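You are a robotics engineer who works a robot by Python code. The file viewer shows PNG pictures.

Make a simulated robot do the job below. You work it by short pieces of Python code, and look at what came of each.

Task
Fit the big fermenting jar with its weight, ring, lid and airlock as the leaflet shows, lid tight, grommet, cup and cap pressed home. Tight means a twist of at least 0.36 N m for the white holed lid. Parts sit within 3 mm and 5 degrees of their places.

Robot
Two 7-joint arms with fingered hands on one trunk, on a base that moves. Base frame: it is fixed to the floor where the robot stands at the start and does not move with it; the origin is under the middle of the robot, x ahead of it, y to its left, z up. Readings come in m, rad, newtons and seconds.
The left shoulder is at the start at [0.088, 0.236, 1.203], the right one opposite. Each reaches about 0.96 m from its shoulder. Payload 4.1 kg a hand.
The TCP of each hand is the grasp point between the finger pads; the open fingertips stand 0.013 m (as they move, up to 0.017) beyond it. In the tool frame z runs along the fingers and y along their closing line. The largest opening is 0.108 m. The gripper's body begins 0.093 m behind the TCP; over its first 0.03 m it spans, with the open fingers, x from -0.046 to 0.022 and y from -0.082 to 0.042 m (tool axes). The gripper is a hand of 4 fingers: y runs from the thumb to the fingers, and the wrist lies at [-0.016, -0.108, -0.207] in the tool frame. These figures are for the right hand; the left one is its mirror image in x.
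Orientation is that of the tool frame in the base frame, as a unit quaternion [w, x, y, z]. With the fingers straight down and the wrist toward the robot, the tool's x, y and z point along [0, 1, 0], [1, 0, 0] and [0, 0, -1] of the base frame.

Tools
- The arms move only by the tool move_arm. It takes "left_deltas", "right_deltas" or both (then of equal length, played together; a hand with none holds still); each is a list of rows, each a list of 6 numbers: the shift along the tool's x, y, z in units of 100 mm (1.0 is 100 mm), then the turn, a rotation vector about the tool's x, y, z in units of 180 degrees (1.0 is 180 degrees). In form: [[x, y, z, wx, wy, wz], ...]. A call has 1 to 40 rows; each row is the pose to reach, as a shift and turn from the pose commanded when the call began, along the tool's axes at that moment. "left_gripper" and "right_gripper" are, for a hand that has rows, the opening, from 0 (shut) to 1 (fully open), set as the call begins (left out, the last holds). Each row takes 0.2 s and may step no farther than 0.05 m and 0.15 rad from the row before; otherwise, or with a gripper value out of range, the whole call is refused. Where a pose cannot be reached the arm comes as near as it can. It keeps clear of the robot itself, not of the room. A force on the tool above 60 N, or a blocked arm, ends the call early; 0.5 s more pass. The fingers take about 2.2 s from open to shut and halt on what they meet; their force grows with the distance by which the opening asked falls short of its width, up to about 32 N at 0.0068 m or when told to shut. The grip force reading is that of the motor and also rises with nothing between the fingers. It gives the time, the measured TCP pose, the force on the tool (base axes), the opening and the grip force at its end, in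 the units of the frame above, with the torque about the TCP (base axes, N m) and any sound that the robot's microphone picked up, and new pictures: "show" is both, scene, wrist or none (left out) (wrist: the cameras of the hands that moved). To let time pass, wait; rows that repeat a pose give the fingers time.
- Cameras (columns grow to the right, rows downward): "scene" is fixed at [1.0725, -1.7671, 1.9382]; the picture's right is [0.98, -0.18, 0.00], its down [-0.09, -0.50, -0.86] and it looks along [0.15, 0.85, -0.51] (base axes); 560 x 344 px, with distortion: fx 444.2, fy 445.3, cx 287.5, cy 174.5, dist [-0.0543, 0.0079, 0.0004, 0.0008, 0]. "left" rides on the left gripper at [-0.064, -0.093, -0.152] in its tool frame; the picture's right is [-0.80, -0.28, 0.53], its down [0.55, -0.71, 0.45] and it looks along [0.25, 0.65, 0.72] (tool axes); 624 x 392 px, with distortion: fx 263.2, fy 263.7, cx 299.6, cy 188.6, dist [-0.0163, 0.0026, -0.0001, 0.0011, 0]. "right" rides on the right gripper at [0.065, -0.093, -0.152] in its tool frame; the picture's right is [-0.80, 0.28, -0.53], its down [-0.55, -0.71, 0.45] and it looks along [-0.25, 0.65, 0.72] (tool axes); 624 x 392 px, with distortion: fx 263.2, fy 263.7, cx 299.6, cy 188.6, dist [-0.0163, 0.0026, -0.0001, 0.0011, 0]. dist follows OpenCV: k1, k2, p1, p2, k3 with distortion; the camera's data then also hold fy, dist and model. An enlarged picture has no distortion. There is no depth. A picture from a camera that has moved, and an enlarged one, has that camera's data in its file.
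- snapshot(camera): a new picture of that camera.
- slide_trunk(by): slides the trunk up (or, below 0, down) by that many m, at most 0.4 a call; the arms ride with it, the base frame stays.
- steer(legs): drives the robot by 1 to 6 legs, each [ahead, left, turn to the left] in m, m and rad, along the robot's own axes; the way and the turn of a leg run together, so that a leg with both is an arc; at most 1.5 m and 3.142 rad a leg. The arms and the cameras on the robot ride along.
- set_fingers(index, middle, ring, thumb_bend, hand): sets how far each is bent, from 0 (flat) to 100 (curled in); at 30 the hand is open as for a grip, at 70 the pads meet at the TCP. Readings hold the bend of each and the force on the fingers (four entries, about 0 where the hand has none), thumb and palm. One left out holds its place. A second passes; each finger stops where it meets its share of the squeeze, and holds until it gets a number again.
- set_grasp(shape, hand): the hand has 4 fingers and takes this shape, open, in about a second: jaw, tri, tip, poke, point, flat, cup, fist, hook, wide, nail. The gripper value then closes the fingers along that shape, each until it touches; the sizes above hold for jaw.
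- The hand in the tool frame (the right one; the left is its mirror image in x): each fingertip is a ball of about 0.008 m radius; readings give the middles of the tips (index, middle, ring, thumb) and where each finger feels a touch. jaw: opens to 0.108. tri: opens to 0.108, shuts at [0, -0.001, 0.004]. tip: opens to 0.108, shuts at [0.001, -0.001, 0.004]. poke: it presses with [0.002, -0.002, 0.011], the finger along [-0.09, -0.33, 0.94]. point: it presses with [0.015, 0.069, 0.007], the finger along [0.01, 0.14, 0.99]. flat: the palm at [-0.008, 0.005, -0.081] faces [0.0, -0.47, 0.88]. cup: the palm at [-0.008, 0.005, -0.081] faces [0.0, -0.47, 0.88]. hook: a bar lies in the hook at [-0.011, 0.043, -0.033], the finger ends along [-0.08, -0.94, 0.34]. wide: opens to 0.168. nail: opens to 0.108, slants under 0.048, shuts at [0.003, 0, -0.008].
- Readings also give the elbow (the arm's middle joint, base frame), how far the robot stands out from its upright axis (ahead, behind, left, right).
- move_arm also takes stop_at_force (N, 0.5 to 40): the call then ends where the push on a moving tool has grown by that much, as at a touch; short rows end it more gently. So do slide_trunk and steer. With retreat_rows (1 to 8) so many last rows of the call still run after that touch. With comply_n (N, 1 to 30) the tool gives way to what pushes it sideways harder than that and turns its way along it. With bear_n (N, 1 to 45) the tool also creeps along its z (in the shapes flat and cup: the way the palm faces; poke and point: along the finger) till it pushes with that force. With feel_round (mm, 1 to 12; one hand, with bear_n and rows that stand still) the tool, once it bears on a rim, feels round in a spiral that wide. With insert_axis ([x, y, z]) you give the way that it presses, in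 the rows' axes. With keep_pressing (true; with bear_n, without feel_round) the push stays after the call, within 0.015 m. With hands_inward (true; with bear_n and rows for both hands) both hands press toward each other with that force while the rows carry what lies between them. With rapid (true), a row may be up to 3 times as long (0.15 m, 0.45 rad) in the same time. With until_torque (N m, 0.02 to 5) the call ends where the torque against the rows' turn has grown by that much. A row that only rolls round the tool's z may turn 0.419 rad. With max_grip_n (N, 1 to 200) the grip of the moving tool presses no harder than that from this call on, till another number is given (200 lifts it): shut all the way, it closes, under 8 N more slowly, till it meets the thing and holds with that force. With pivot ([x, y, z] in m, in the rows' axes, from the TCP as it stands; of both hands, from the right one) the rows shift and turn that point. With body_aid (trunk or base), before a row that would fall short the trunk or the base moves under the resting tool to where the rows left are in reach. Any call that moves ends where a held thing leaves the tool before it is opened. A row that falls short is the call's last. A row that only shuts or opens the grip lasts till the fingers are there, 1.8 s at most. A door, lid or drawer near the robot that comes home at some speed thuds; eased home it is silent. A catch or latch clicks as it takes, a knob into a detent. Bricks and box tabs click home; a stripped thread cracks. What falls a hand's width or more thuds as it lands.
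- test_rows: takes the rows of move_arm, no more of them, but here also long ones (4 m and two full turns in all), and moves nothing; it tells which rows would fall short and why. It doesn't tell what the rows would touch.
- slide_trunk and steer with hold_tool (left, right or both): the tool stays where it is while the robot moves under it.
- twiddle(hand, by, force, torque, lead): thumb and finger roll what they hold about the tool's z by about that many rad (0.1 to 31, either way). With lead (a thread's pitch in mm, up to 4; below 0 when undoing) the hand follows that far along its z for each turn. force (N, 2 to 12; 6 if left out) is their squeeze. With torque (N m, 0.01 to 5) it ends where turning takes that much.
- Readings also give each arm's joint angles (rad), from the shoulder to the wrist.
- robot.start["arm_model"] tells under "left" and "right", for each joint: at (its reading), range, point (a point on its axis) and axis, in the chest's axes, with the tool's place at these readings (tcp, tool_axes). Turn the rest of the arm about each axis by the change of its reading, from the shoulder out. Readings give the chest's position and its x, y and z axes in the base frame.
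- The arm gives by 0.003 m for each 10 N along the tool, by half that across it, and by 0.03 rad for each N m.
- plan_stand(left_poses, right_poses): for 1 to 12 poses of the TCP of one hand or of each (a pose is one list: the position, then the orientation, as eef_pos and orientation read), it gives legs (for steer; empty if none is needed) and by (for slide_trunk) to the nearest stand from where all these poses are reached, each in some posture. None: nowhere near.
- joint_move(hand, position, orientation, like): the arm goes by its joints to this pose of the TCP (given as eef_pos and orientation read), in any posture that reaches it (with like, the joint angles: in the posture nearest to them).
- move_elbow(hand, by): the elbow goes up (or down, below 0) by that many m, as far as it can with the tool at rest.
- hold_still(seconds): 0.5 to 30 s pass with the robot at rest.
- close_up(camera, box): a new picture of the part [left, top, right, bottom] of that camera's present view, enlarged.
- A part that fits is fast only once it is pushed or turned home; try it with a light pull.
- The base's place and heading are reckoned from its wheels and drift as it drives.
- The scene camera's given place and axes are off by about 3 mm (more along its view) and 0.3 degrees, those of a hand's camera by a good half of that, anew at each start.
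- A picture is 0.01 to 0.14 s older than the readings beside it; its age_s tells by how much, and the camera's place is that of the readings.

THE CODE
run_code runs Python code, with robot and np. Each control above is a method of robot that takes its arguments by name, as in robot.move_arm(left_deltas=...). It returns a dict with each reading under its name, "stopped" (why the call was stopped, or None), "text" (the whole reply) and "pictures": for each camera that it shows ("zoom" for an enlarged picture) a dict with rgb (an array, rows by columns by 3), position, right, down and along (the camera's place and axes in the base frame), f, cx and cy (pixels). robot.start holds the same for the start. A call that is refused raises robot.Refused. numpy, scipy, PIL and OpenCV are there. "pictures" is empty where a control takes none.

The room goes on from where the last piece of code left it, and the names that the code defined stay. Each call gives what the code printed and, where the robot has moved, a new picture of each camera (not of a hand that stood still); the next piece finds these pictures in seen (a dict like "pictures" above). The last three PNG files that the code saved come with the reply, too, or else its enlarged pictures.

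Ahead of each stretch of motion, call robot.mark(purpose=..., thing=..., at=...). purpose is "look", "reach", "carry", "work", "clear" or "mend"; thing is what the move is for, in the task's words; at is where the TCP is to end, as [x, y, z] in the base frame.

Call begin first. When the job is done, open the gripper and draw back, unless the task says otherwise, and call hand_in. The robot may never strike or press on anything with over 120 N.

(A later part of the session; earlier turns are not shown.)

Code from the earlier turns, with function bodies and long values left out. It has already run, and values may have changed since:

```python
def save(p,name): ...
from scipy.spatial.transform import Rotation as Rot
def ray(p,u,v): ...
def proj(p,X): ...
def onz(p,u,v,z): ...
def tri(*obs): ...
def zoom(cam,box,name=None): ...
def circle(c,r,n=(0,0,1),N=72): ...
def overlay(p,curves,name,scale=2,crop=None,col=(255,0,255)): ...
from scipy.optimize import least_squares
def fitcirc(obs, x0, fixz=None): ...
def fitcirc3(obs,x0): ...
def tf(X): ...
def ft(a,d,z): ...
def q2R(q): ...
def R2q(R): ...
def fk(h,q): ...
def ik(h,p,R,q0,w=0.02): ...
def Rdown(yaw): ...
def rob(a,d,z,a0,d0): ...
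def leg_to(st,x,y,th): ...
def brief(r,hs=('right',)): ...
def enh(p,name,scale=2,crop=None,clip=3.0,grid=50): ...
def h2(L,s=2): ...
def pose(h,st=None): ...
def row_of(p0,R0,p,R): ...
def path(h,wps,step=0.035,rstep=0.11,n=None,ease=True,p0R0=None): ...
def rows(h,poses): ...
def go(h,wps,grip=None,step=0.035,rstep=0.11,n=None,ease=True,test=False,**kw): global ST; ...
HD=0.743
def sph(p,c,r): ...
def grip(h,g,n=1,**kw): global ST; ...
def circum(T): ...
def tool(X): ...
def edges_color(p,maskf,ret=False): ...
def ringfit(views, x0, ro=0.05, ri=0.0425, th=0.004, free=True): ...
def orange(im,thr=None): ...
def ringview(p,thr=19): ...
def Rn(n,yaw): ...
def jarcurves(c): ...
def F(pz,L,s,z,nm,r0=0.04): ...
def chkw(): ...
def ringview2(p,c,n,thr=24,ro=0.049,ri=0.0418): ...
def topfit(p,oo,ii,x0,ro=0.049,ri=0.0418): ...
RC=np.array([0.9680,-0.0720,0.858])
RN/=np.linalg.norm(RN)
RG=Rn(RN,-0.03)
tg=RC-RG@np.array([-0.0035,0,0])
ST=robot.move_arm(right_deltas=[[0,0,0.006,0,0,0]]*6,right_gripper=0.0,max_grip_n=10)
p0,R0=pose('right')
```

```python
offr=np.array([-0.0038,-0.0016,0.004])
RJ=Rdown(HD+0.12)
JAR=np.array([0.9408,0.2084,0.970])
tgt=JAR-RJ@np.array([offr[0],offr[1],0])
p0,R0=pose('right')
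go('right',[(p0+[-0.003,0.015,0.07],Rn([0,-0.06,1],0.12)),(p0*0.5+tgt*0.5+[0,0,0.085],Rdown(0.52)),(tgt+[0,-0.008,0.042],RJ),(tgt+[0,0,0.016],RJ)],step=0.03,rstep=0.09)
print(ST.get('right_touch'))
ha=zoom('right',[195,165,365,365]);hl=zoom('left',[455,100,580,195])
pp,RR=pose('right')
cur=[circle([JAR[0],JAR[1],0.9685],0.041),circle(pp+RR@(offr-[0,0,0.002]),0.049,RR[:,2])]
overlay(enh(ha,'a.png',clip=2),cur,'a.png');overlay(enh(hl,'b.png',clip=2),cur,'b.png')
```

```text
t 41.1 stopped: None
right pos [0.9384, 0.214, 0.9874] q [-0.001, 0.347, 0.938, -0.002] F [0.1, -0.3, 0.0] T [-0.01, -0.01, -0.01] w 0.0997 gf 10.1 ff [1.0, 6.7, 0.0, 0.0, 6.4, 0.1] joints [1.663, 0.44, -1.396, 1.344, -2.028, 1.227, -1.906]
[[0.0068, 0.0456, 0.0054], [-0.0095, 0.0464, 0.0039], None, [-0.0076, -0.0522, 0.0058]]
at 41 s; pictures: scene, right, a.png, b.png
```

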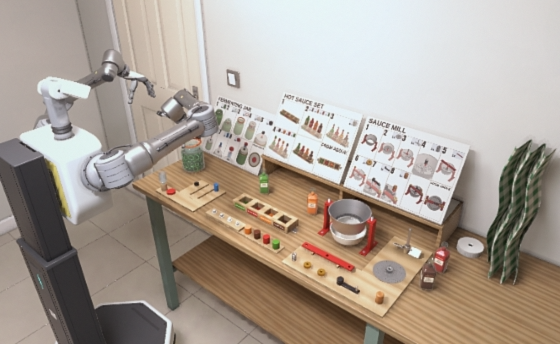

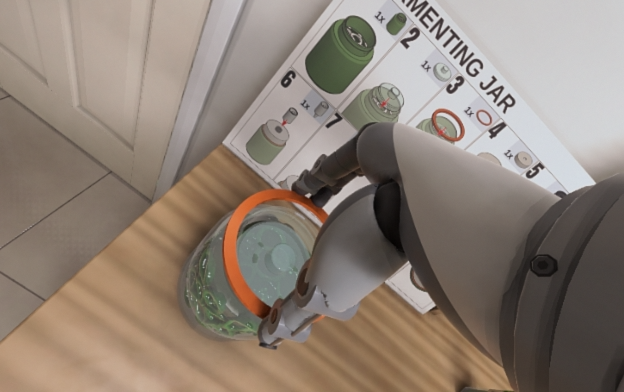

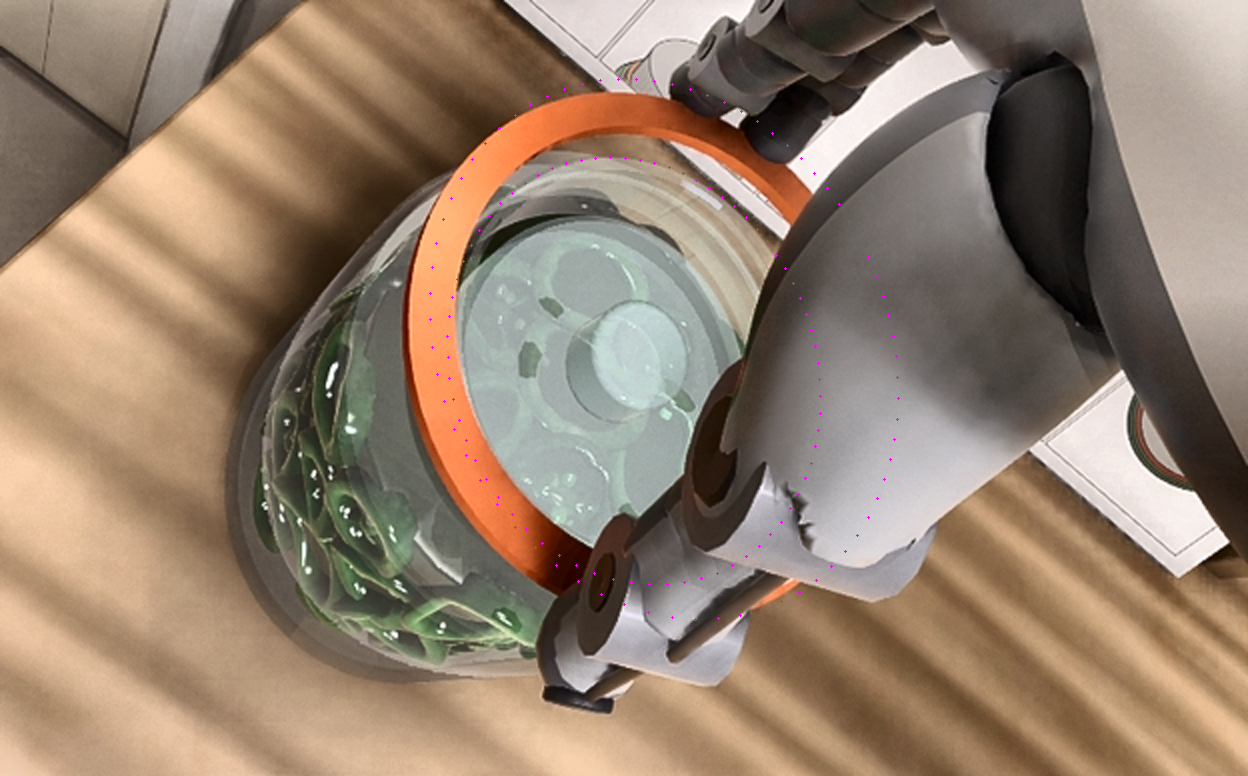

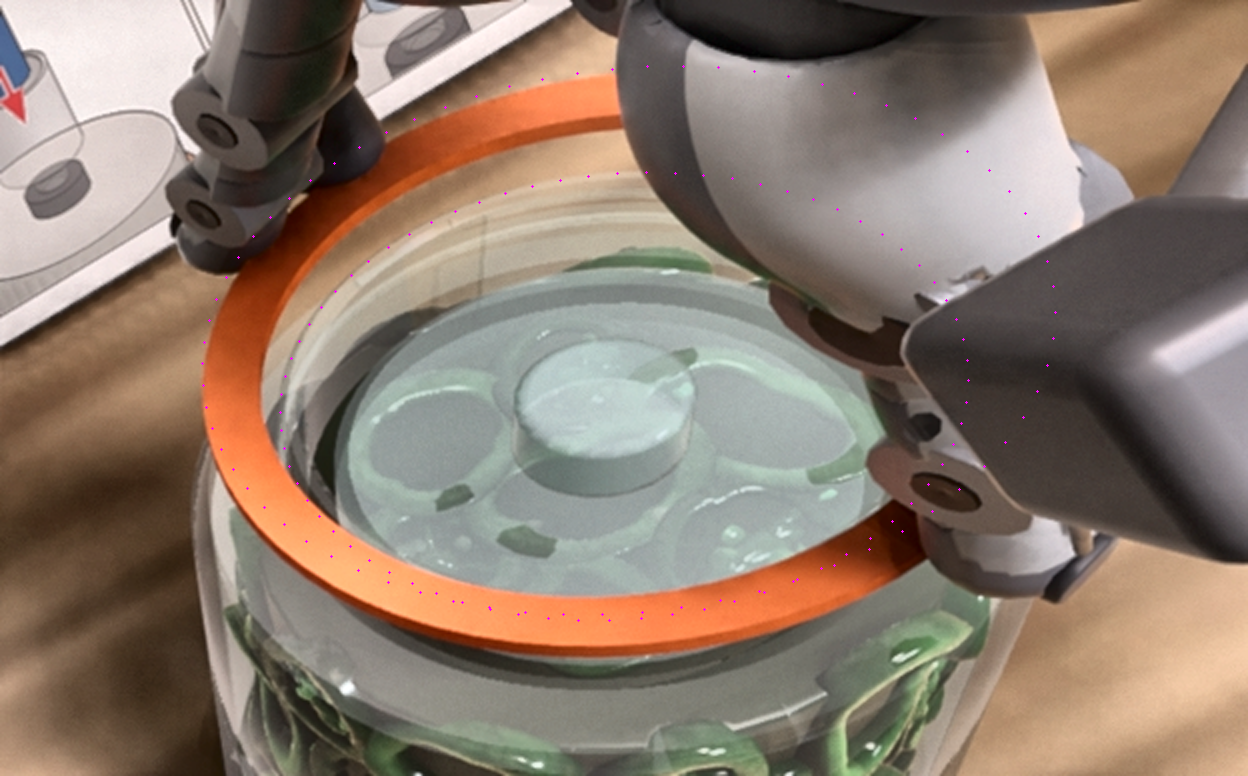

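```python
sj=zoom('scene',[178,136,208,166]);enh(sj,'c.png',clip=2)
oR=h2([(412,330),(425,225),(470,155),(530,108),(610,92),(690,108),(760,150),(808,192),(418,400),(445,480),(490,545),(545,588)])
iR=h2([(457,330),(465,255),(500,187),(560,142),(620,131),(690,147),(760,186),(465,390),(495,460),(540,510),(585,543)])
oL=h2([(203,390),(225,295),(300,205),(400,138),(500,97),(600,76),(225,480),(300,565),(400,620),(500,643),(600,648),(720,636),(830,605),(910,562)])
iL=h2([(260,385),(280,305),(340,226),(430,168),(520,135),(600,117),(280,462),(340,526),(430,572),(530,593),(620,596),(720,582),(820,546),(880,510)])
xr,e=topfit(ha,oR,iR,[0.939,0.21,0.982,0,0]);print('R',xr,e)
xl,e=topfit(hl,oL,iL,[0.939,0.21,0.982,0,0]);print('L',xl,e)
print(tool(xr[:3]),tool(xl[:3]))
```

```text
R [ 0.9377  0.2094  0.9818 -0.015   0.0241  0.0406] [-1.  -0.2 -0.3  0.4  0.3  0.1 -0.4  0.6 -0.4  0.3  0.4 -0.1  0.1  0.2
  0.3  0.3 -0.1 -0.9  0.   0.3  0.4 -0.2 -0.4]
L [ 0.9326  0.2092  0.9913 -0.035   0.0263  0.0411] [-0.2  0.2 -0.2 -0.2  0.1  0.  -0.2 -0.1  0.4  0.2 -0.   0.1  0.2 -0.3
  0.1  0.   0.3  0.  -0.2  0.2  0.2 -0.1 -0.2 -0.3 -0.1  0.1  0.1 -0. ]
[-0.0025 -0.0039  0.0056] [ 0.0013 -0.0074 -0.0039]
at 41 s; pictures: c.png
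```

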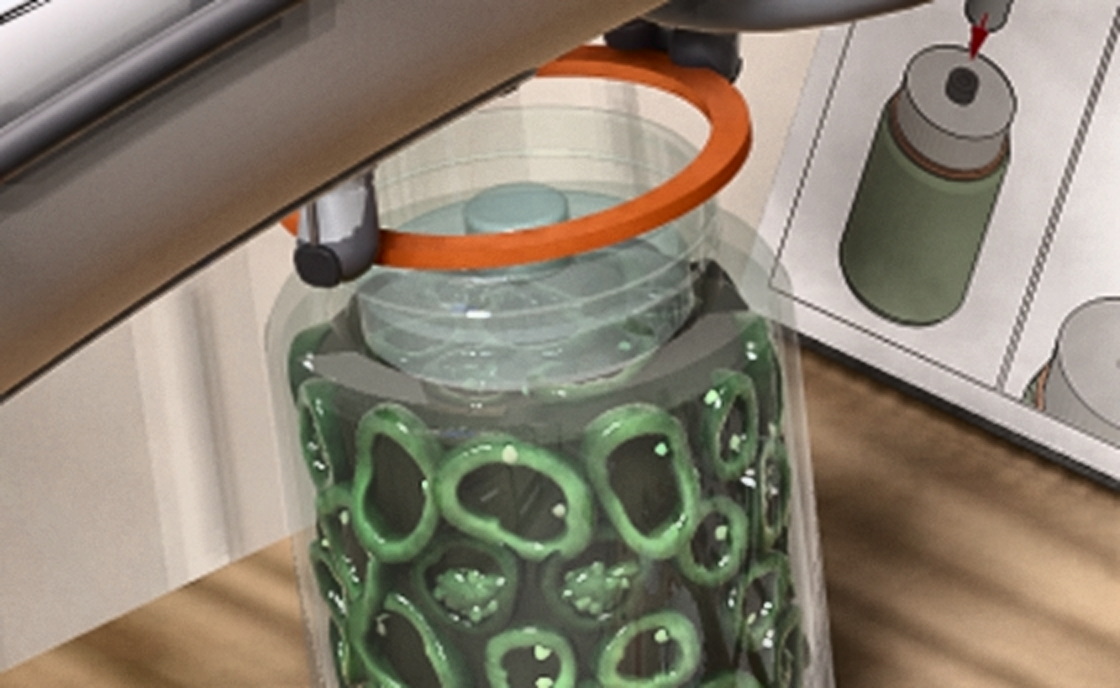

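```python
def cylx(p,pts_l,pts_r,y,r0):
    # vertical cylinder silhouettes -> centre (on given y) and radius
    def res(x):
        o=[]
        for pts,s in ((pts_l,1),(pts_r,-1)):
            for q in pts:
                a,d=ray(p,*q);n=np.array([d[1],-d[0]]);n/=np.linalg.norm(n);o.append((n@(np.array([x[0],y])-a[:2])*s-x[1])*1000)
        return o
    s=least_squares(res,[0.95,r0],x_scale=.001);return s.x,np.round(s.fun,2)
print('jar body',cylx(sj,h2([(265,345),(280,500),(299,680)]),h2([(797,330),(815,500),(834,680)]),0.2,0.055))
oS=h2([(752,130),(735,80),(680,55),(600,45)]);iS=h2([(712,125),(690,95),(620,77),(690,170),(620,205),(520,230),(420,235)])
def res(x):
    o=[]
    for pts,r,dz in ((oS,x[3],0),(iS[3:],x[3]-0.0075,0),(h2([(400,268),(500,266),(600,245),(700,205),(745,160)]),x[3],-0.004),(h2([(281,222)]),x[3],-0.002)):
        for q in pts:
            X=onz(sj,q[0],q[1],x[2]+dz);o.append((np.linalg.norm(X[:2]-[x[0],0.2])-r)*1000)
    return o
s=least_squares(res,[0.95,0,0.984,0.049],x_scale=.001);print('ring',s.x,np.round(s.fun,1))
a,d=ray(sj,*h2([(516,208)])[0]);print('knob',a+d*(0.2-a[1])/d[1])
jx=cylx(sj,h2([(265,345),(280,500),(299,680)]),h2([(797,330),(815,500),(834,680)]),0.2,0.055)[0][0]
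overlay(enh(sj,'c.png',clip=2),[circle([jx,0.2,0.972],0.041),circle([jx,0.2,0.9435],0.055),circle([s.x[0],0.2,s.x[2]],s.x[3])],'c.png')
```

```text
jar body (array([0.9491, 0.0556]), array([-1.31,  0.03,  1.28,  0.11,  0.01, -0.12]))
ring [ 0.9482 -6.8432  0.9883  0.0508] [ 1.3  2.2  0.5 -3.   0.9 -0.9 -0.6  0.9  0.9 -0.5 -2.1 -0.7  0.2  0.8]
knob [0.9496 0.2    0.9725]
at 41 s; pictures: c.png
```

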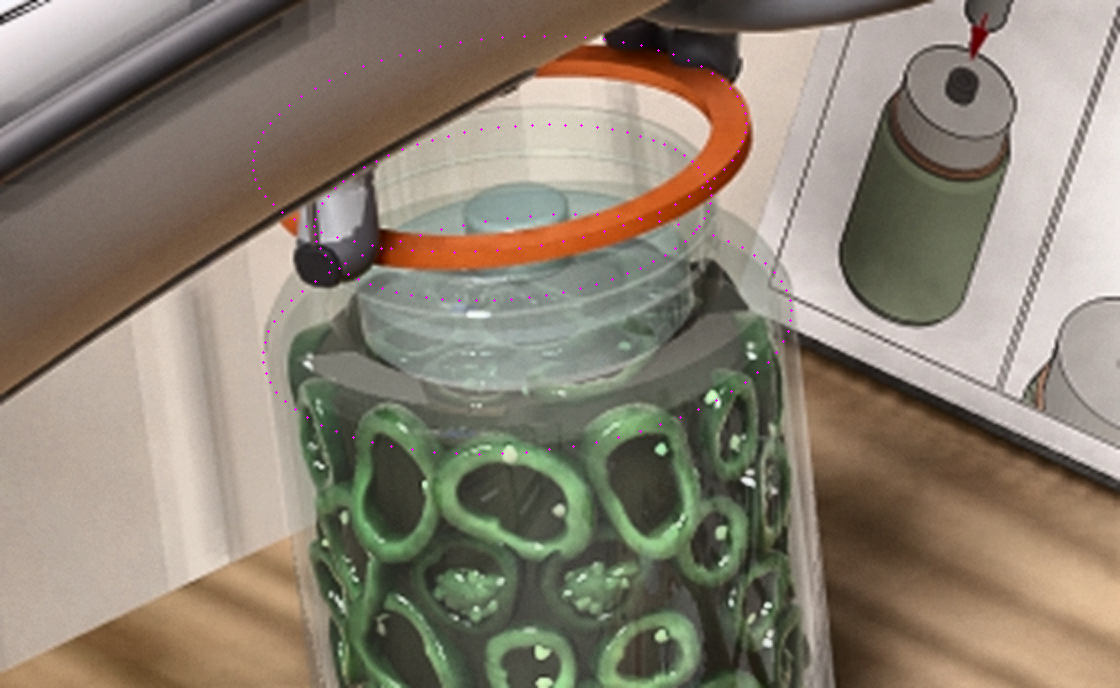

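```python
def shifted(p,d):
    q=dict(p);q['position']=np.array(p['position'])+np.array(d);return q
x,e=fitcirc([(sj,h2([(400,133),(460,112),(530,104),(600,108),(660,127),(700,160),(712,195)]))],[0.949,0.2,0.976,0.041],fixz=0.9765);print('scene rim',x,e)
print('body',cylx(sj,h2([(265,345),(284,500),(309,680)]),h2([(797,330),(815,500),(834,680)]),0.2,0.055))
sjs=shifted(sj,[0.9405-0.9495,0.2087-0.2,0.9685-0.9765])
# silhouettes of the ring
sil=[(sjs,h2([(752,130),(735,82),(680,55),(600,45),(400,268),(500,266),(600,245),(700,203),(745,160),(281,222)]),h2([(712,125),(690,95),(620,77),(545,76),(690,168),(620,205),(520,230),(420,235)])),
     (ha,h2([(404,330),(425,225),(470,155),(530,108),(610,92),(690,108),(760,150),(808,192),(412,410),(440,485),(490,550),(545,592)]),h2([(457,330),(465,255),(500,187),(560,143),(620,134),(690,150),(760,193),(465,390),(495,460),(540,510),(585,543)])),
     (hl,h2([(203,390),(225,295),(300,205),(400,138),(500,97),(600,76),(225,485),(300,573),(400,628),(500,651),(600,656),(720,645),(830,613),(910,570)]),h2([(260,385),(280,310),(340,238),(430,181),(520,148),(600,131),(280,462),(340,526),(430,572),(530,593),(620,596),(720,582),(820,546),(880,510)]))]
x,e=ringfit(sil,[0.938,0.209,0.984,0,0],ro=0.0495,ri=0.042);print(x,e)
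n_=np.array([x[3],x[4],1]);n_/=np.linalg.norm(n_)
cur=[circle(x[:3],x[5],n_),circle(x[:3],x[6],n_),circle([0.9405,0.2087,0.9685],0.041)]
overlay(enh(sjs,'c.png',clip=2),cur,'c.png');overlay(enh(ha,'a.png',clip=2),cur,'a.png');overlay(enh(hl,'b.png',clip=2),cur,'b.png')
```

```text
scene rim [0.9489 0.1994 0.9765 0.0414] [-1.2  0.8  0.9  0.4 -0.9 -1.2  1.2]
body (array([0.9496, 0.0551]), array([-0.34,  0.17,  0.17,  0.11,  0.01, -0.12]))
[ 0.9411  0.2098  0.9785 -0.0518  0.0202  0.05    0.0423  0.0037] 0.5759048745276759
at 41 s; pictures: c.png, a.png, b.png
```

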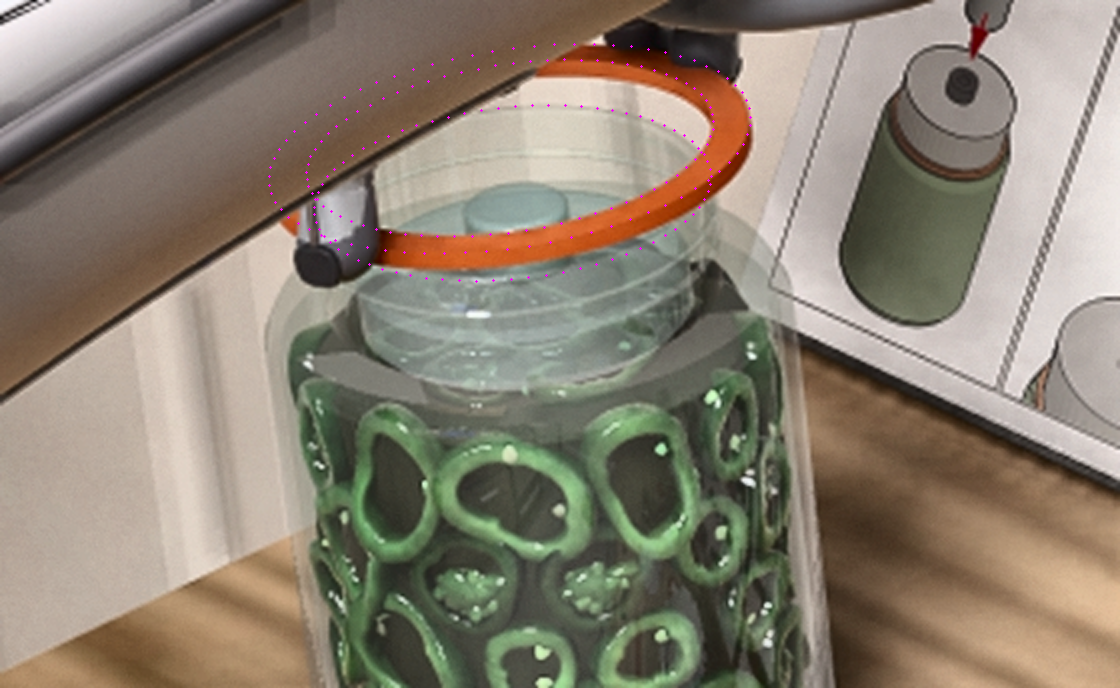

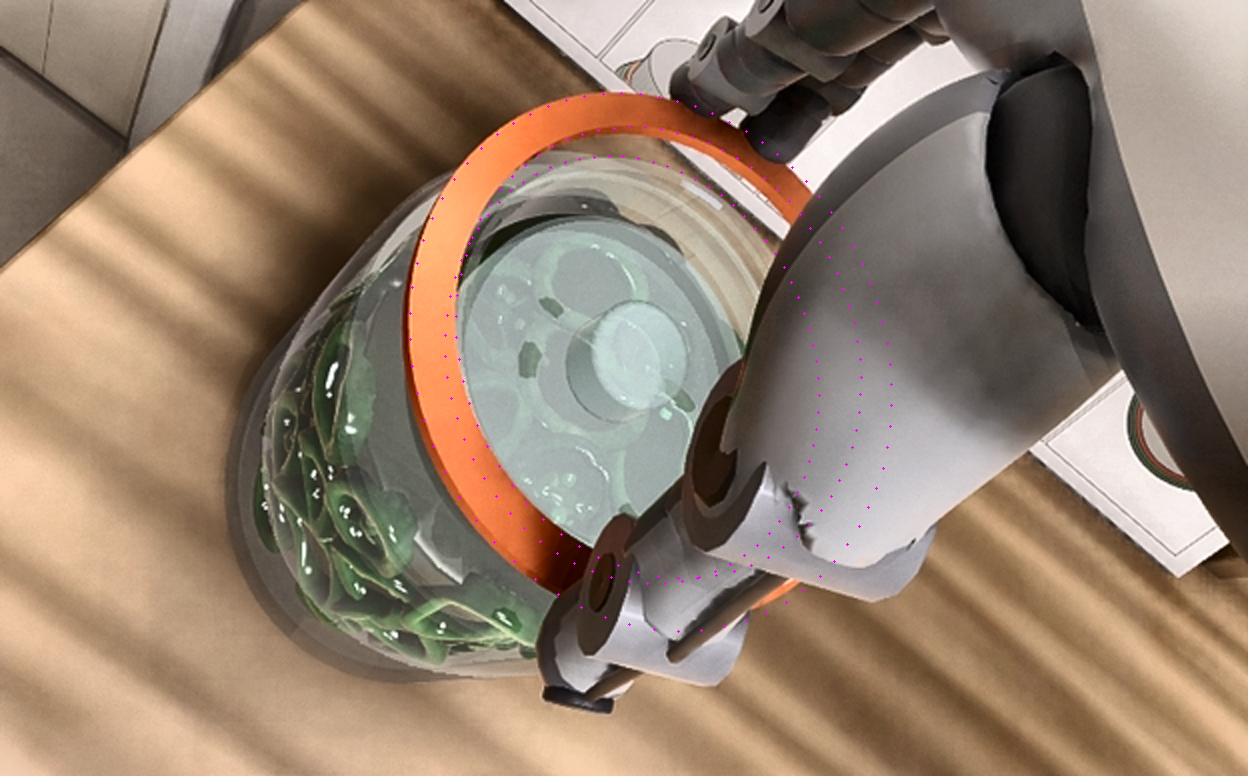

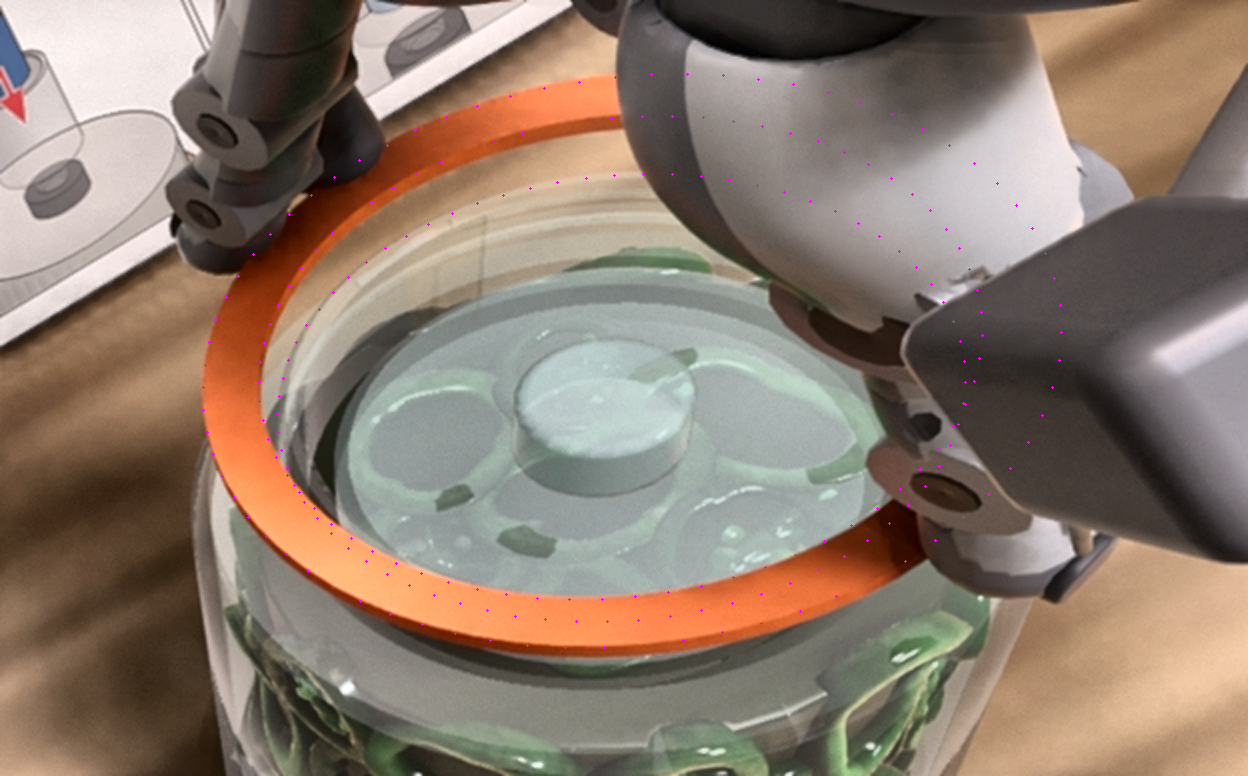

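```python
p0,R0=pose('right');rc=p0+R0@np.array([-0.003,-0.002,0.005])
n_=np.array([-0.042,0.021,1]);n_/=np.linalg.norm(n_)
Rc=Rot.from_rotvec(np.cross(n_,[0,0,1])).as_matrix();R1=Rc@R0
p1=rc+Rc@(p0-rc)+[-0.0002,-0.0008,0]
go('right',[(p1-[0,0,0.002],R1),(p1-[0,0,0.036],R1)],step=0.005,rstep=0.025,ease=False,stop_at_force=2.5)
print(ST.get('right_touch'),p1)
sj=zoom('scene',[178,136,208,166]);enh(sj,'c.png',clip=2)
ha=zoom('right',[195,165,365,365],'a.png');hl=zoom('left',[455,100,580,195],'b.png')
```

```text
t 43.5 stopped: stopped in row 9 (right hand): the force on the tool changed by as much as was asked; the commanded pose now lies on the row's line, as far along as the tool got
right pos [0.9399, 0.2126, 0.9642] q [-0.021, 0.346, 0.938, 0.001] F [1.8, 1.4, -2.6] T [0.08, -0.01, 0.03] w 0.0976 gf 10.3 ff [0.4, 5.7, 0.1, 0.0, 4.8, 0.0] joints [1.62, 0.447, -1.401, 1.354, -2.044, 1.182, -1.885]
[[0.007, 0.045, 0.0068], [-0.0085, 0.0452, 0.0051], None, [-0.0057, -0.0418, -0.0002]] [0.9384 0.2131 0.9875]
at 43 s; pictures: scene, right, c.png, a.png, b.png
```

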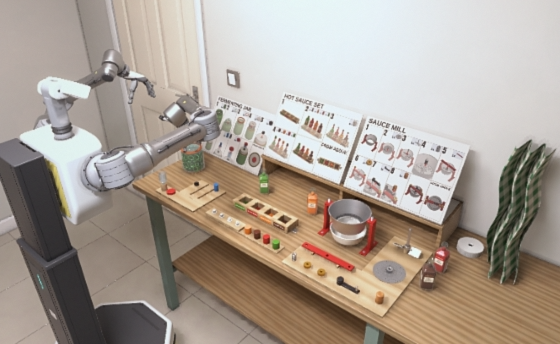

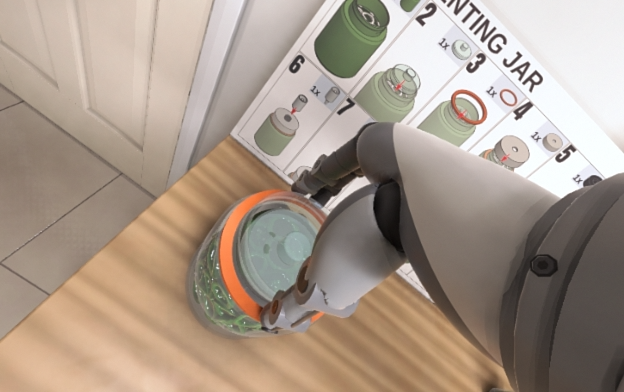

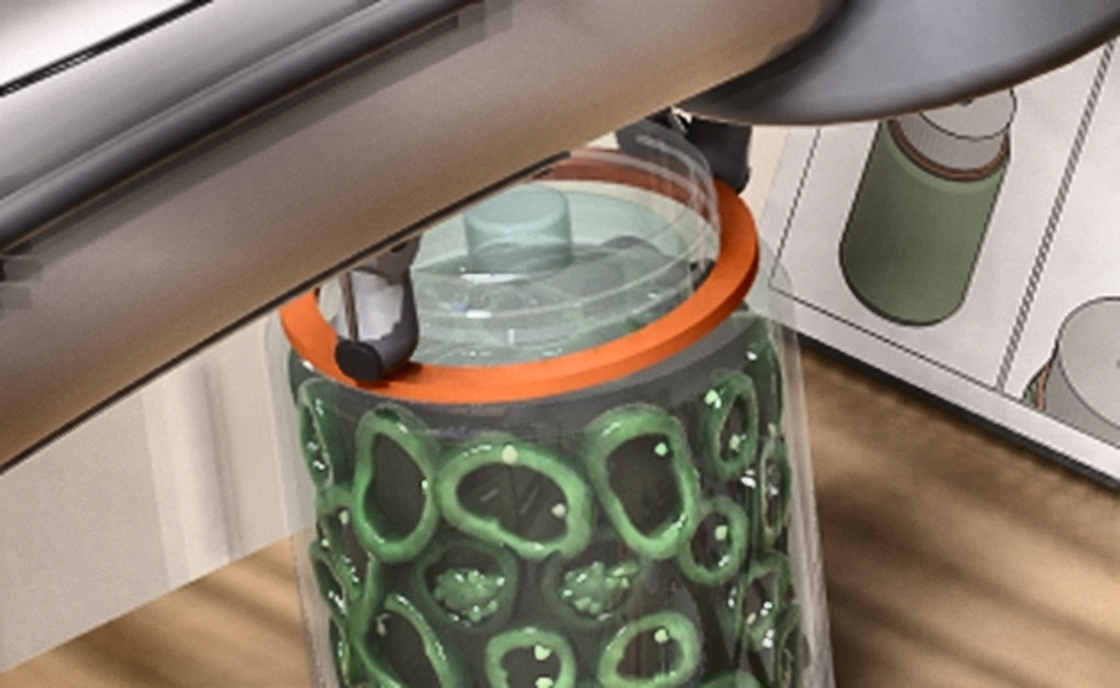

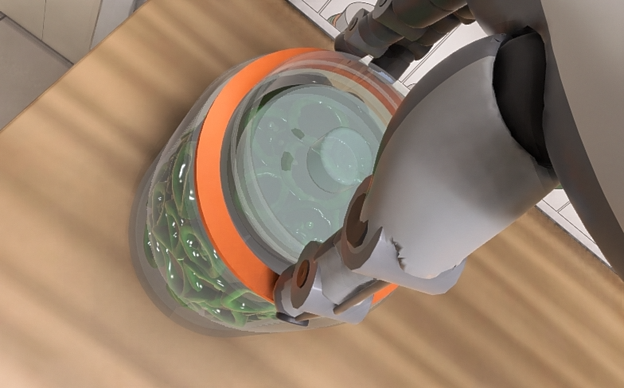

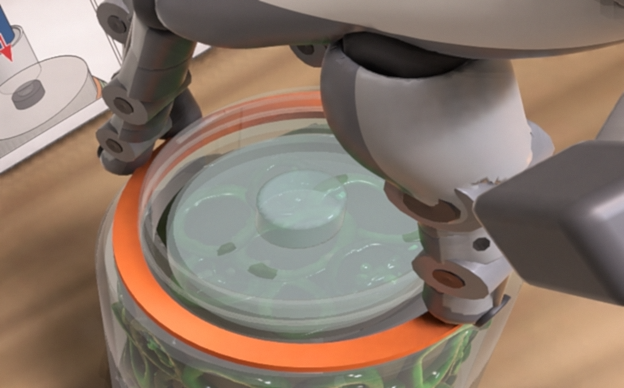

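```python
p0,R0=pose('right')
robot.mark(purpose='clear',thing='ring',at=(p0+[0,0,0.05]).tolist())
rw=[[0,0,0,0,0,0]]*3+rows('right',path('right',[(p0+[0,0,0.05],RJ)],n=4))
ST=robot.move_arm(right_deltas=rw,right_gripper=1.0,max_grip_n=200);brief(ST)
sj=zoom('scene',[178,138,208,168]);enh(sj,'c.png',clip=2)
ha=zoom('right',[160,185,330,345],'a.png');hl=zoom('left',[460,105,580,200],'b.png')
```

```text
t 46.4 stopped: None
right pos [0.9385, 0.2122, 1.0145] q [-0.002, 0.347, 0.938, 0.0] F [0.3, -0.1, -0.6] T [0.02, -0.03, -0.01] w 0.1057 gf 0.1 ff [0.0, 0.0, 0.1, 0.0, 0.1, 0.0] joints [1.698, 0.461, -1.379, 1.349, -1.99, 1.248, -1.925]
at 46 s; pictures: scene, right, c.png, a.png, b.png
```

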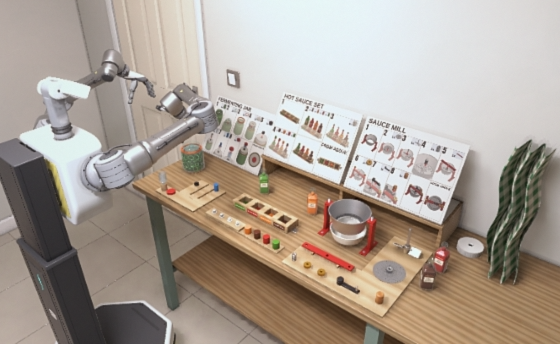

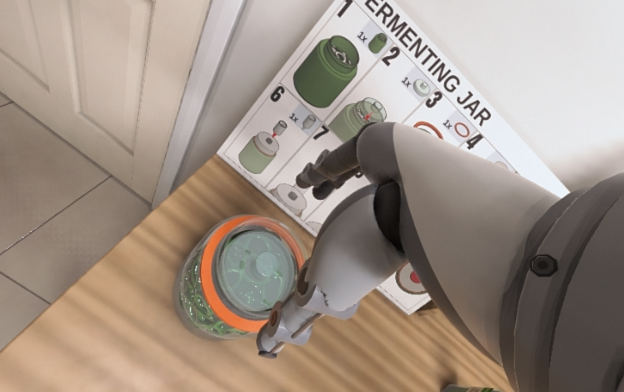

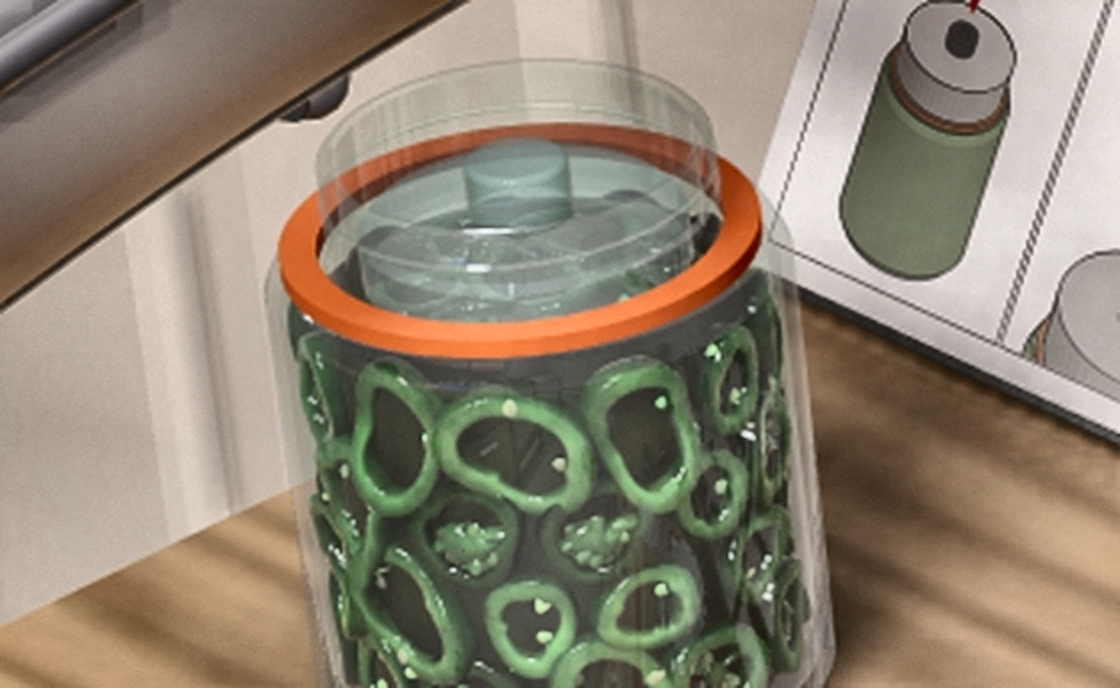

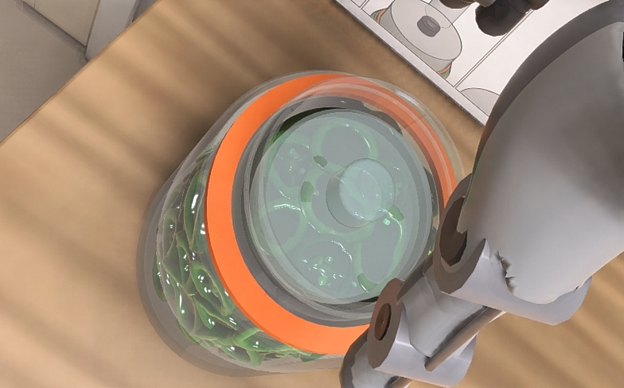

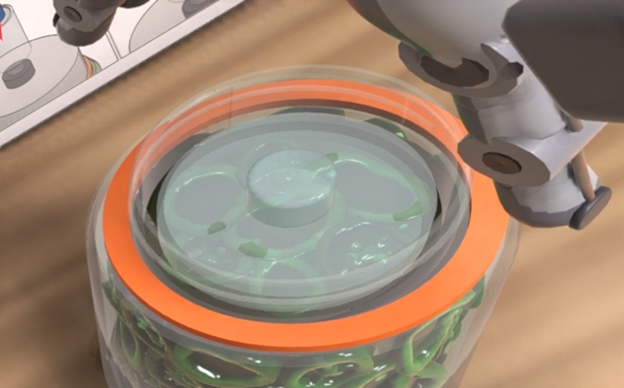

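```python
Vr=ringview2(ha,np.array([0.9405,0.2087,0.949]),np.array([0,0,1.]),thr=30,ro=0.05)
oL=[(103,232),(110,185),(135,143),(125,282),(190,330),(290,348),(380,335),(460,292),(505,225),(400,92),(320,79),(230,93)]
iL=[(127,225),(140,265),(200,308),(290,324),(370,314),(440,275),(470,225)]
print(topfit(hl,oL,iL,[0.9405,0.2087,0.949,0,0],ro=0.05))
print(topfit(shifted(sj,[-0.009,0.0087,-0.008]),h2([(279,255),(310,300),(400,333),(500,341),(620,320),(720,270),(761,205),(735,162),(640,130),(540,122),(420,140),(305,200)]),h2([(316,255),(350,297),(440,321),(560,314),(670,275),(722,215)]),[0.9405,0.2087,0.949,0,0],ro=0.05))
q=np.array(ST['right_joint angles'])
def rob2tf(P,a0,d0): P=np.atleast_2d(P);return np.c_[a0-P[:,1],P[:,0]+d0+0.004,P[:,2]+1.192]
for a0 in (1.0,1.1,1.2):
  for yaw in (0,10,20):
    qq,e,er=ik('right',rob(1.414,0.516,0.861,a0,-0.335),Rdown(np.radians(yaw)),np.array([1.2,0.7,-1.0,1.2,-2.25,1.2,-2.3]))
    P=fk('right',qq)[2];print(a0,yaw,np.round(qq,2),round(e,4),'elbow',rob2tf(P[3],a0,-0.335),'wrist',rob2tf(P[5],a0,-0.335))
```

```text
(array([ 0.9388,  0.208 ,  0.9516, -0.004 , -0.0062,  0.0427]), array([-0.3, -0.4,  0.7, -0.2,  0.5,  0.2,  0.1, -0.3, -0.1, -0. ,  0.2,
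       -0.5, -0.1,  0.5, -0.3, -0.7,  0.2,  0.4,  0. ]))
(array([ 0.9396,  0.2095,  0.9485, -0.0046, -0.0049,  0.0421]), array([-0.2, -0.5, -0.5,  0.8,  0.3, -0.4,  0.5,  0.7, -1. , -0. ,  0.5,
       -0.1,  0.1,  0.5,  0.3, -0.4, -0.6,  0.1]))
1.0 0 [ 1.22  0.89 -1.41  0.69 -1.58  0.62 -2.97] 0.0106 elbow [[1.4464 0.0719 1.1553]] wrist [[1.4073 0.3885 1.0641]]
1.0 10 [ 1.25  0.94 -1.52  0.8  -1.57  0.53 -2.97] 0.0198 elbow [[1.4589 0.0652 1.1697]] wrist [[1.4017 0.373  1.0595]]
1.0 20 [ 1.3   0.97 -1.66  0.89 -1.57  0.42 -2.97] 0.0281 elbow [[1.4648 0.0625 1.1875]] wrist [[1.3961 0.3582 1.0535]]
1.1 0 [ 1.13  0.73 -0.96  0.68 -1.94  0.83 -2.97] 0.0001 elbow [[1.505  0.0875 1.1159]] wrist [[1.43   0.4076 1.0679]]
1.1 10 [ 1.27  0.82 -1.47  0.78 -1.58  0.61 -2.97] 0.0095 elbow [[1.5211 0.0882 1.1616]] wrist [[1.4287 0.3918 1.0646]]
1.1 20 [ 1.31  0.86 -1.59  0.89 -1.57  0.51 -2.97] 0.0187 elbow [[1.5307 0.0846 1.1779]] wrist [[1.4241 0.3758 1.0599]]
1.2 0 [ 1.17  0.6  -0.92  0.75 -2.15  0.91 -2.75] 0.0 elbow [[1.5612 0.1046 1.1095]] wrist [[1.4301 0.4077 1.0679]]
1.2 10 [ 1.28  0.66 -1.36  0.71 -1.64  0.7  -2.97] 0.001 elbow [[1.5671 0.1108 1.1468]] wrist [[1.447  0.4099 1.0676]]
1.2 20 [ 1.33  0.72 -1.53  0.83 -1.58  0.59 -2.97] 0.0111 elbow [[1.5818 0.1079 1.1664]] wrist [[1.4453 0.3924 1.0639]]
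at 46 s; pictures: none, as the robot has not moved
```

```python
for yaw in (0,10):
    qq,e,er=ik('right',rob(1.414,0.516,0.861,1.28,-0.335),Rdown(np.radians(yaw)),np.array([1.2,0.7,-1.0,1.2,-2.25,1.2,-2.3]))
    P=fk('right',qq)[2];print(yaw,np.round(qq,2),round(e,4),'elbow',rob2tf(P[3],1.28,-0.335),'wrist',rob2tf(P[5],1.28,-0.335))
def rb(ahead,left,z):
    x,y,t=ST['robot x, y, heading'];return np.array([x+ahead*np.cos(t)-left*np.sin(t),y+ahead*np.sin(t)+left*np.cos(t),z])
robot.mark(purpose='reach',thing='white holed lid',at=[1.98,-0.6,0.862])
go('right',[(rb(0.655,0.04,1.07),Rdown(HD+0.1)),(rb(0.63,-0.12,1.10),Rdown(HD+0.08))])
print(ST['right_elbow'],ST['stands out'])
ST=robot.steer(legs=[[0.04,-1.05,0.0]]);print(ST['stopped'],ST['robot x, y, heading'],ST['t']);brief(ST)
```

```text
0 [ 1.22  0.48 -0.96  0.72 -2.23  0.94 -2.63] 0.0 elbow [[1.5912 0.1197 1.1131]] wrist [[1.4301 0.4077 1.0679]]
10 [ 1.2   0.49 -0.91  0.69 -2.11  0.89 -2.91] 0.0 elbow [[1.5965 0.1164 1.1053]] wrist [[1.4487 0.4121 1.0679]]
t 49.0 stopped: None
right pos [1.0598, 0.0177, 1.1004] q [0.0, 0.366, 0.931, 0.0] F [-0.3, 0.0, 0.1] T [-0.03, 0.0, 0.01] w 0.1057 gf 0.0 ff [0.0, 0.1, 0.0, 0.1, 0.0, 0.1] joints [1.676, 1.065, -1.306, 1.792, -1.836, 1.281, -2.059]
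[1.1024, -0.3897, 1.3198] [0.713, 0.289, 0.642, 0.524]
None [1.2498, -1.0551, 0.763] 54.8
t 54.8 stopped: None
right pos [1.7908, -0.7118, 1.0996] q [0.0, 0.36, 0.933, 0.0] F [0.3, 0.1, 0.6] T [0.01, 0.03, -0.01] w 0.1057 gf 0.0 ff [0.1, 0.0, 0.1, 0.0, 0.0, 0.0] joints [1.676, 1.063, -1.307, 1.792, -1.836, 1.283, -2.059]
at 55 s; pictures: scene, right, left
```

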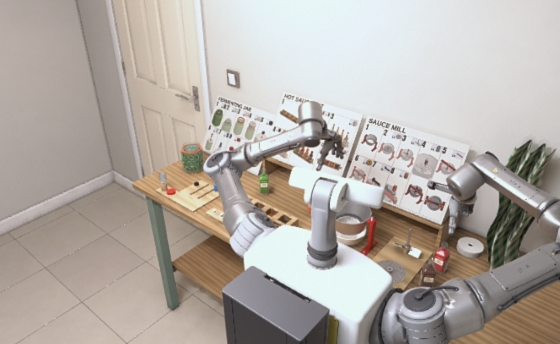

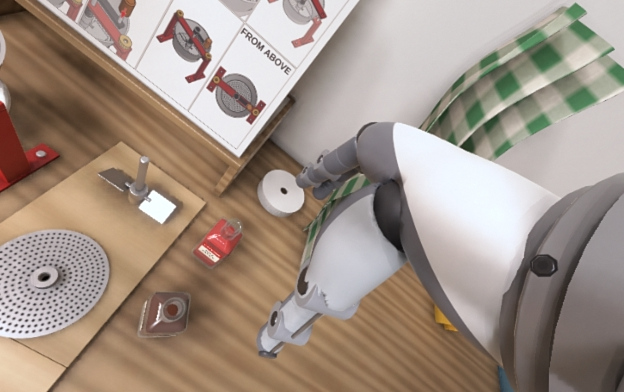

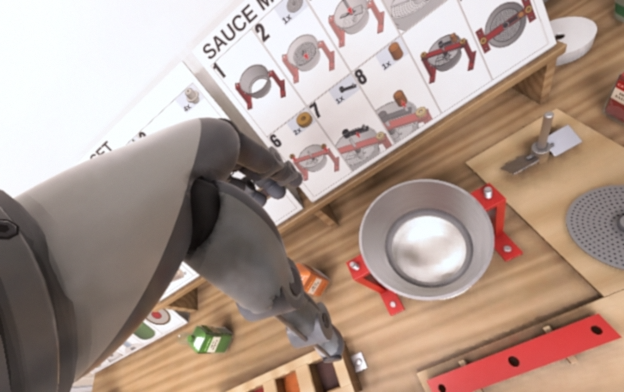

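```python
P2=dict(seen)
l1=zoom('right',[200,130,380,260],'a.png');l2=zoom('right',[250,162,312,224],'b.png');l3=zoom('left',[520,0,624,110],'c.png')
```

```text
at 55 s; pictures: a.png, b.png, c.png
```

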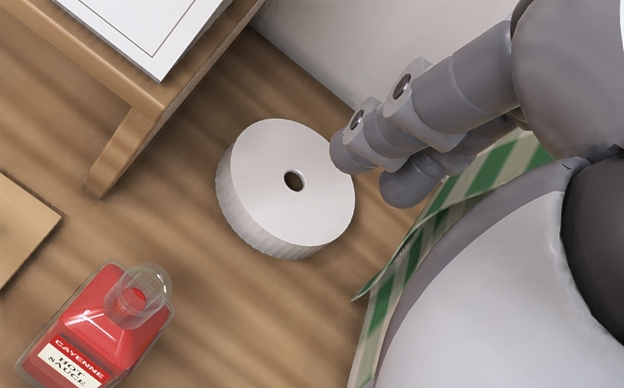

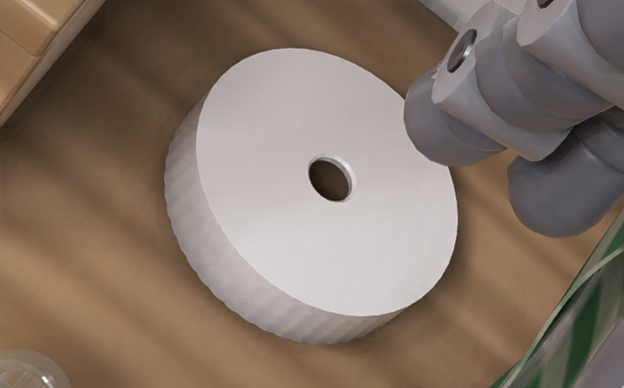

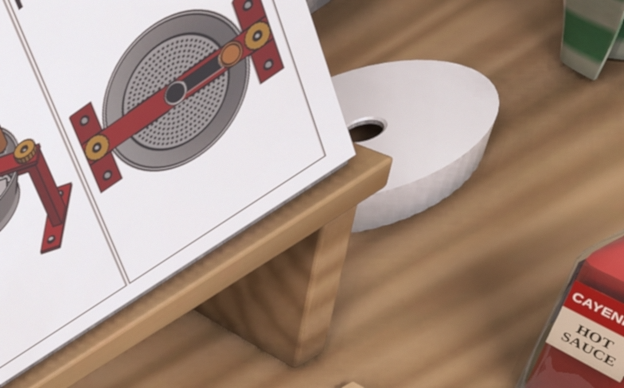

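```python
def rf(X):
    x,y,t=ST['robot x, y, heading'];d=np.array(X)-[x,y,0];return np.array([d[0]*np.cos(t)+d[1]*np.sin(t),-d[0]*np.sin(t)+d[1]*np.cos(t),d[2]])
H,e=tri((l2,331,178),(l3,362,129));print('hole',H,e,rf(H))
top=[(196,150),(208,92),(240,60),(290,48),(350,62),(400,94),(455,190),(452,255),(420,297),(360,316),(300,300),(240,255),(205,195)]
bot=[(164,185),(175,240),(215,295),(270,333),(320,343),(360,337)]
for z in (0.864,0.866): print('top',fitcirc([(l2,top)],[H[0],H[1],z,0.047],fixz=z))
print('bot',fitcirc([(l2,bot)],[H[0],H[1],z,0.047],fixz=0.843))
print('hole',fitcirc([(l2,[(308,170),(324,153),(345,161),(356,185),(340,202),(318,192)])],[H[0],H[1],z,0.007],fixz=0.865))
X,e=tri((l1,160,81),(l3,355,156));print('leaflet corner',rf(X),e)
X,e=tri((l1,162,110),(l3,391,157));print('shelf corner',rf(X),e)
print('wall',rf(onz(l1,252,26,0.843)),rf(onz(l1,352,110,0.843)))
print('towel foot',rf(onz(l1,351,300,0.843)),rf(onz(P2['right'],304,231,0.843)),rf(onz(l3,595,80,0.843)),rf(onz(l3,561,60,0.843)))
print('bottle top',rf(onz(l1,146,286,0.96)))
print('leaflet right edge',[rf(onz(P2['right'],u,v,z)) for u,v,z in [(360,0,1.12),(360,0,1.15)]])
# towel's left edge: rays
for u,v in [(421,130),(455,82),(500,48),(577,3),(355,177),(330,200)]:
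    a,d=ray(P2['right'],u,v);a=rf(a);d=rf(d+[ST['robot x, y, heading'][0],ST['robot x, y, heading'][1],0]);print((u,v),[a+d*(l-a[1])/d[1] for l in (-0.2,-0.23)])
```

```text
hole [ 1.9791 -0.5691  0.8608] [0.0012, 0.0012] [ 0.863  -0.1528  0.8608]
top (array([ 1.9759, -0.5712,  0.864 ,  0.0466]), array([-0. ,  0.2,  0.1, -0.3, -0.4,  0.4,  0.2,  0.1, -0.3,  0. , -0.2,
        0.2,  0. ]))
top (array([ 1.9744, -0.572 ,  0.866 ,  0.0464]), array([-0. ,  0.2,  0.1, -0.3, -0.4,  0.4,  0.2,  0.1, -0.3,  0. , -0.2,
        0.2,  0. ]))
bot (array([ 1.9737, -0.5723,  0.843 ,  0.0458]), array([-0.2,  0.4, -0.2,  0.1, -0.2,  0.1]))
hole (array([ 1.9752, -0.5716,  0.865 ,  0.0085]), array([ 0.1, -0.1,  0. , -0. ,  0. , -0.1]))
leaflet corner [ 0.7743 -0.0516  0.9628] [0.0006, 0.0006]
shelf corner [ 0.7669 -0.0605  0.9572] [0.0016, 0.0016]
wall [ 0.9718 -0.0698  0.843 ] [ 0.9682 -0.1684  0.843 ]
towel foot [ 0.8232 -0.2296  0.843 ] [ 0.824  -0.2321  0.843 ] [ 0.8235 -0.229   0.843 ] [ 0.8445 -0.2346  0.843 ]
bottle top [ 0.6847 -0.0993  0.96  ]
leaflet right edge [array([ 1.1145, -0.0451,  1.12  ]), array([ 0.9812, -0.0506,  1.15  ])]
(421, 130) [array([ 0.8271, -0.2   ,  1.1371]), array([ 0.8951, -0.23  ,  1.1109])]
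(455, 82) [array([ 0.8852, -0.2   ,  1.1823]), array([ 0.9666, -0.23  ,  1.1664])]
(500, 48) [array([ 0.8836, -0.2   ,  1.2324]), array([ 0.9646, -0.23  ,  1.228 ])]
(577, 3) [array([ 0.8566, -0.2   ,  1.2885]), array([ 0.9314, -0.23  ,  1.297 ])]
(355, 177) [array([ 0.8251, -0.2   ,  1.0249]), array([ 0.8927, -0.23  ,  0.973 ])]
(330, 200) [array([ 0.8077, -0.2   ,  0.9729]), array([ 0.8713, -0.23  ,  0.9091])]
at 55 s; pictures: none, as the robot has not moved
```

```python
LID=np.array([1.9752,-0.5716,0.865]);HD2=ST['robot x, y, heading'][2]
RL=Rdown(HD2+0.13)
offl=np.array([-0.0035,0,0])
tg=LID-RL@offl
wp=[(rb(0.78,-0.145,1.03),RL),(tg+[0,0,0.085]-RL[:,1]*0.008,RL),(tg+[0,0,0.025],RL)]
r=go('right',wp+[(tg+[0,0,-0.006],RL)],test=True)
if 'every row is in reach' in r['text']:
    go('right',wp,step=0.03)
    l2=zoom('right',[200,160,360,370],'a.png');s2=zoom('scene',[420,170,520,270],'b.png')
```

```text
14 every row is in reach
right fingertips at the last pose, as now bent (base frame): [[2.002, -0.516, 0.855], [2.016, -0.526, 0.855], [1.987, -0.592, 0.919], [1.938, -0.621, 0.857]]
t 58.0 stopped: None
right pos [1.97, -0.5678, 0.8896] q [0.0, 0.332, 0.943, -0.002] F [-0.2, -0.4, 0.2] T [0.02, -0.03, 0.0] w 0.1057 gf 0.1 ff [0.1, 0.0, 0.0, 0.1, 0.0, 0.0] joints [1.365, 0.578, -1.312, 0.712, -1.789, 0.812, -2.791]
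at 58 s; pictures: scene, right, a.png, b.png
```

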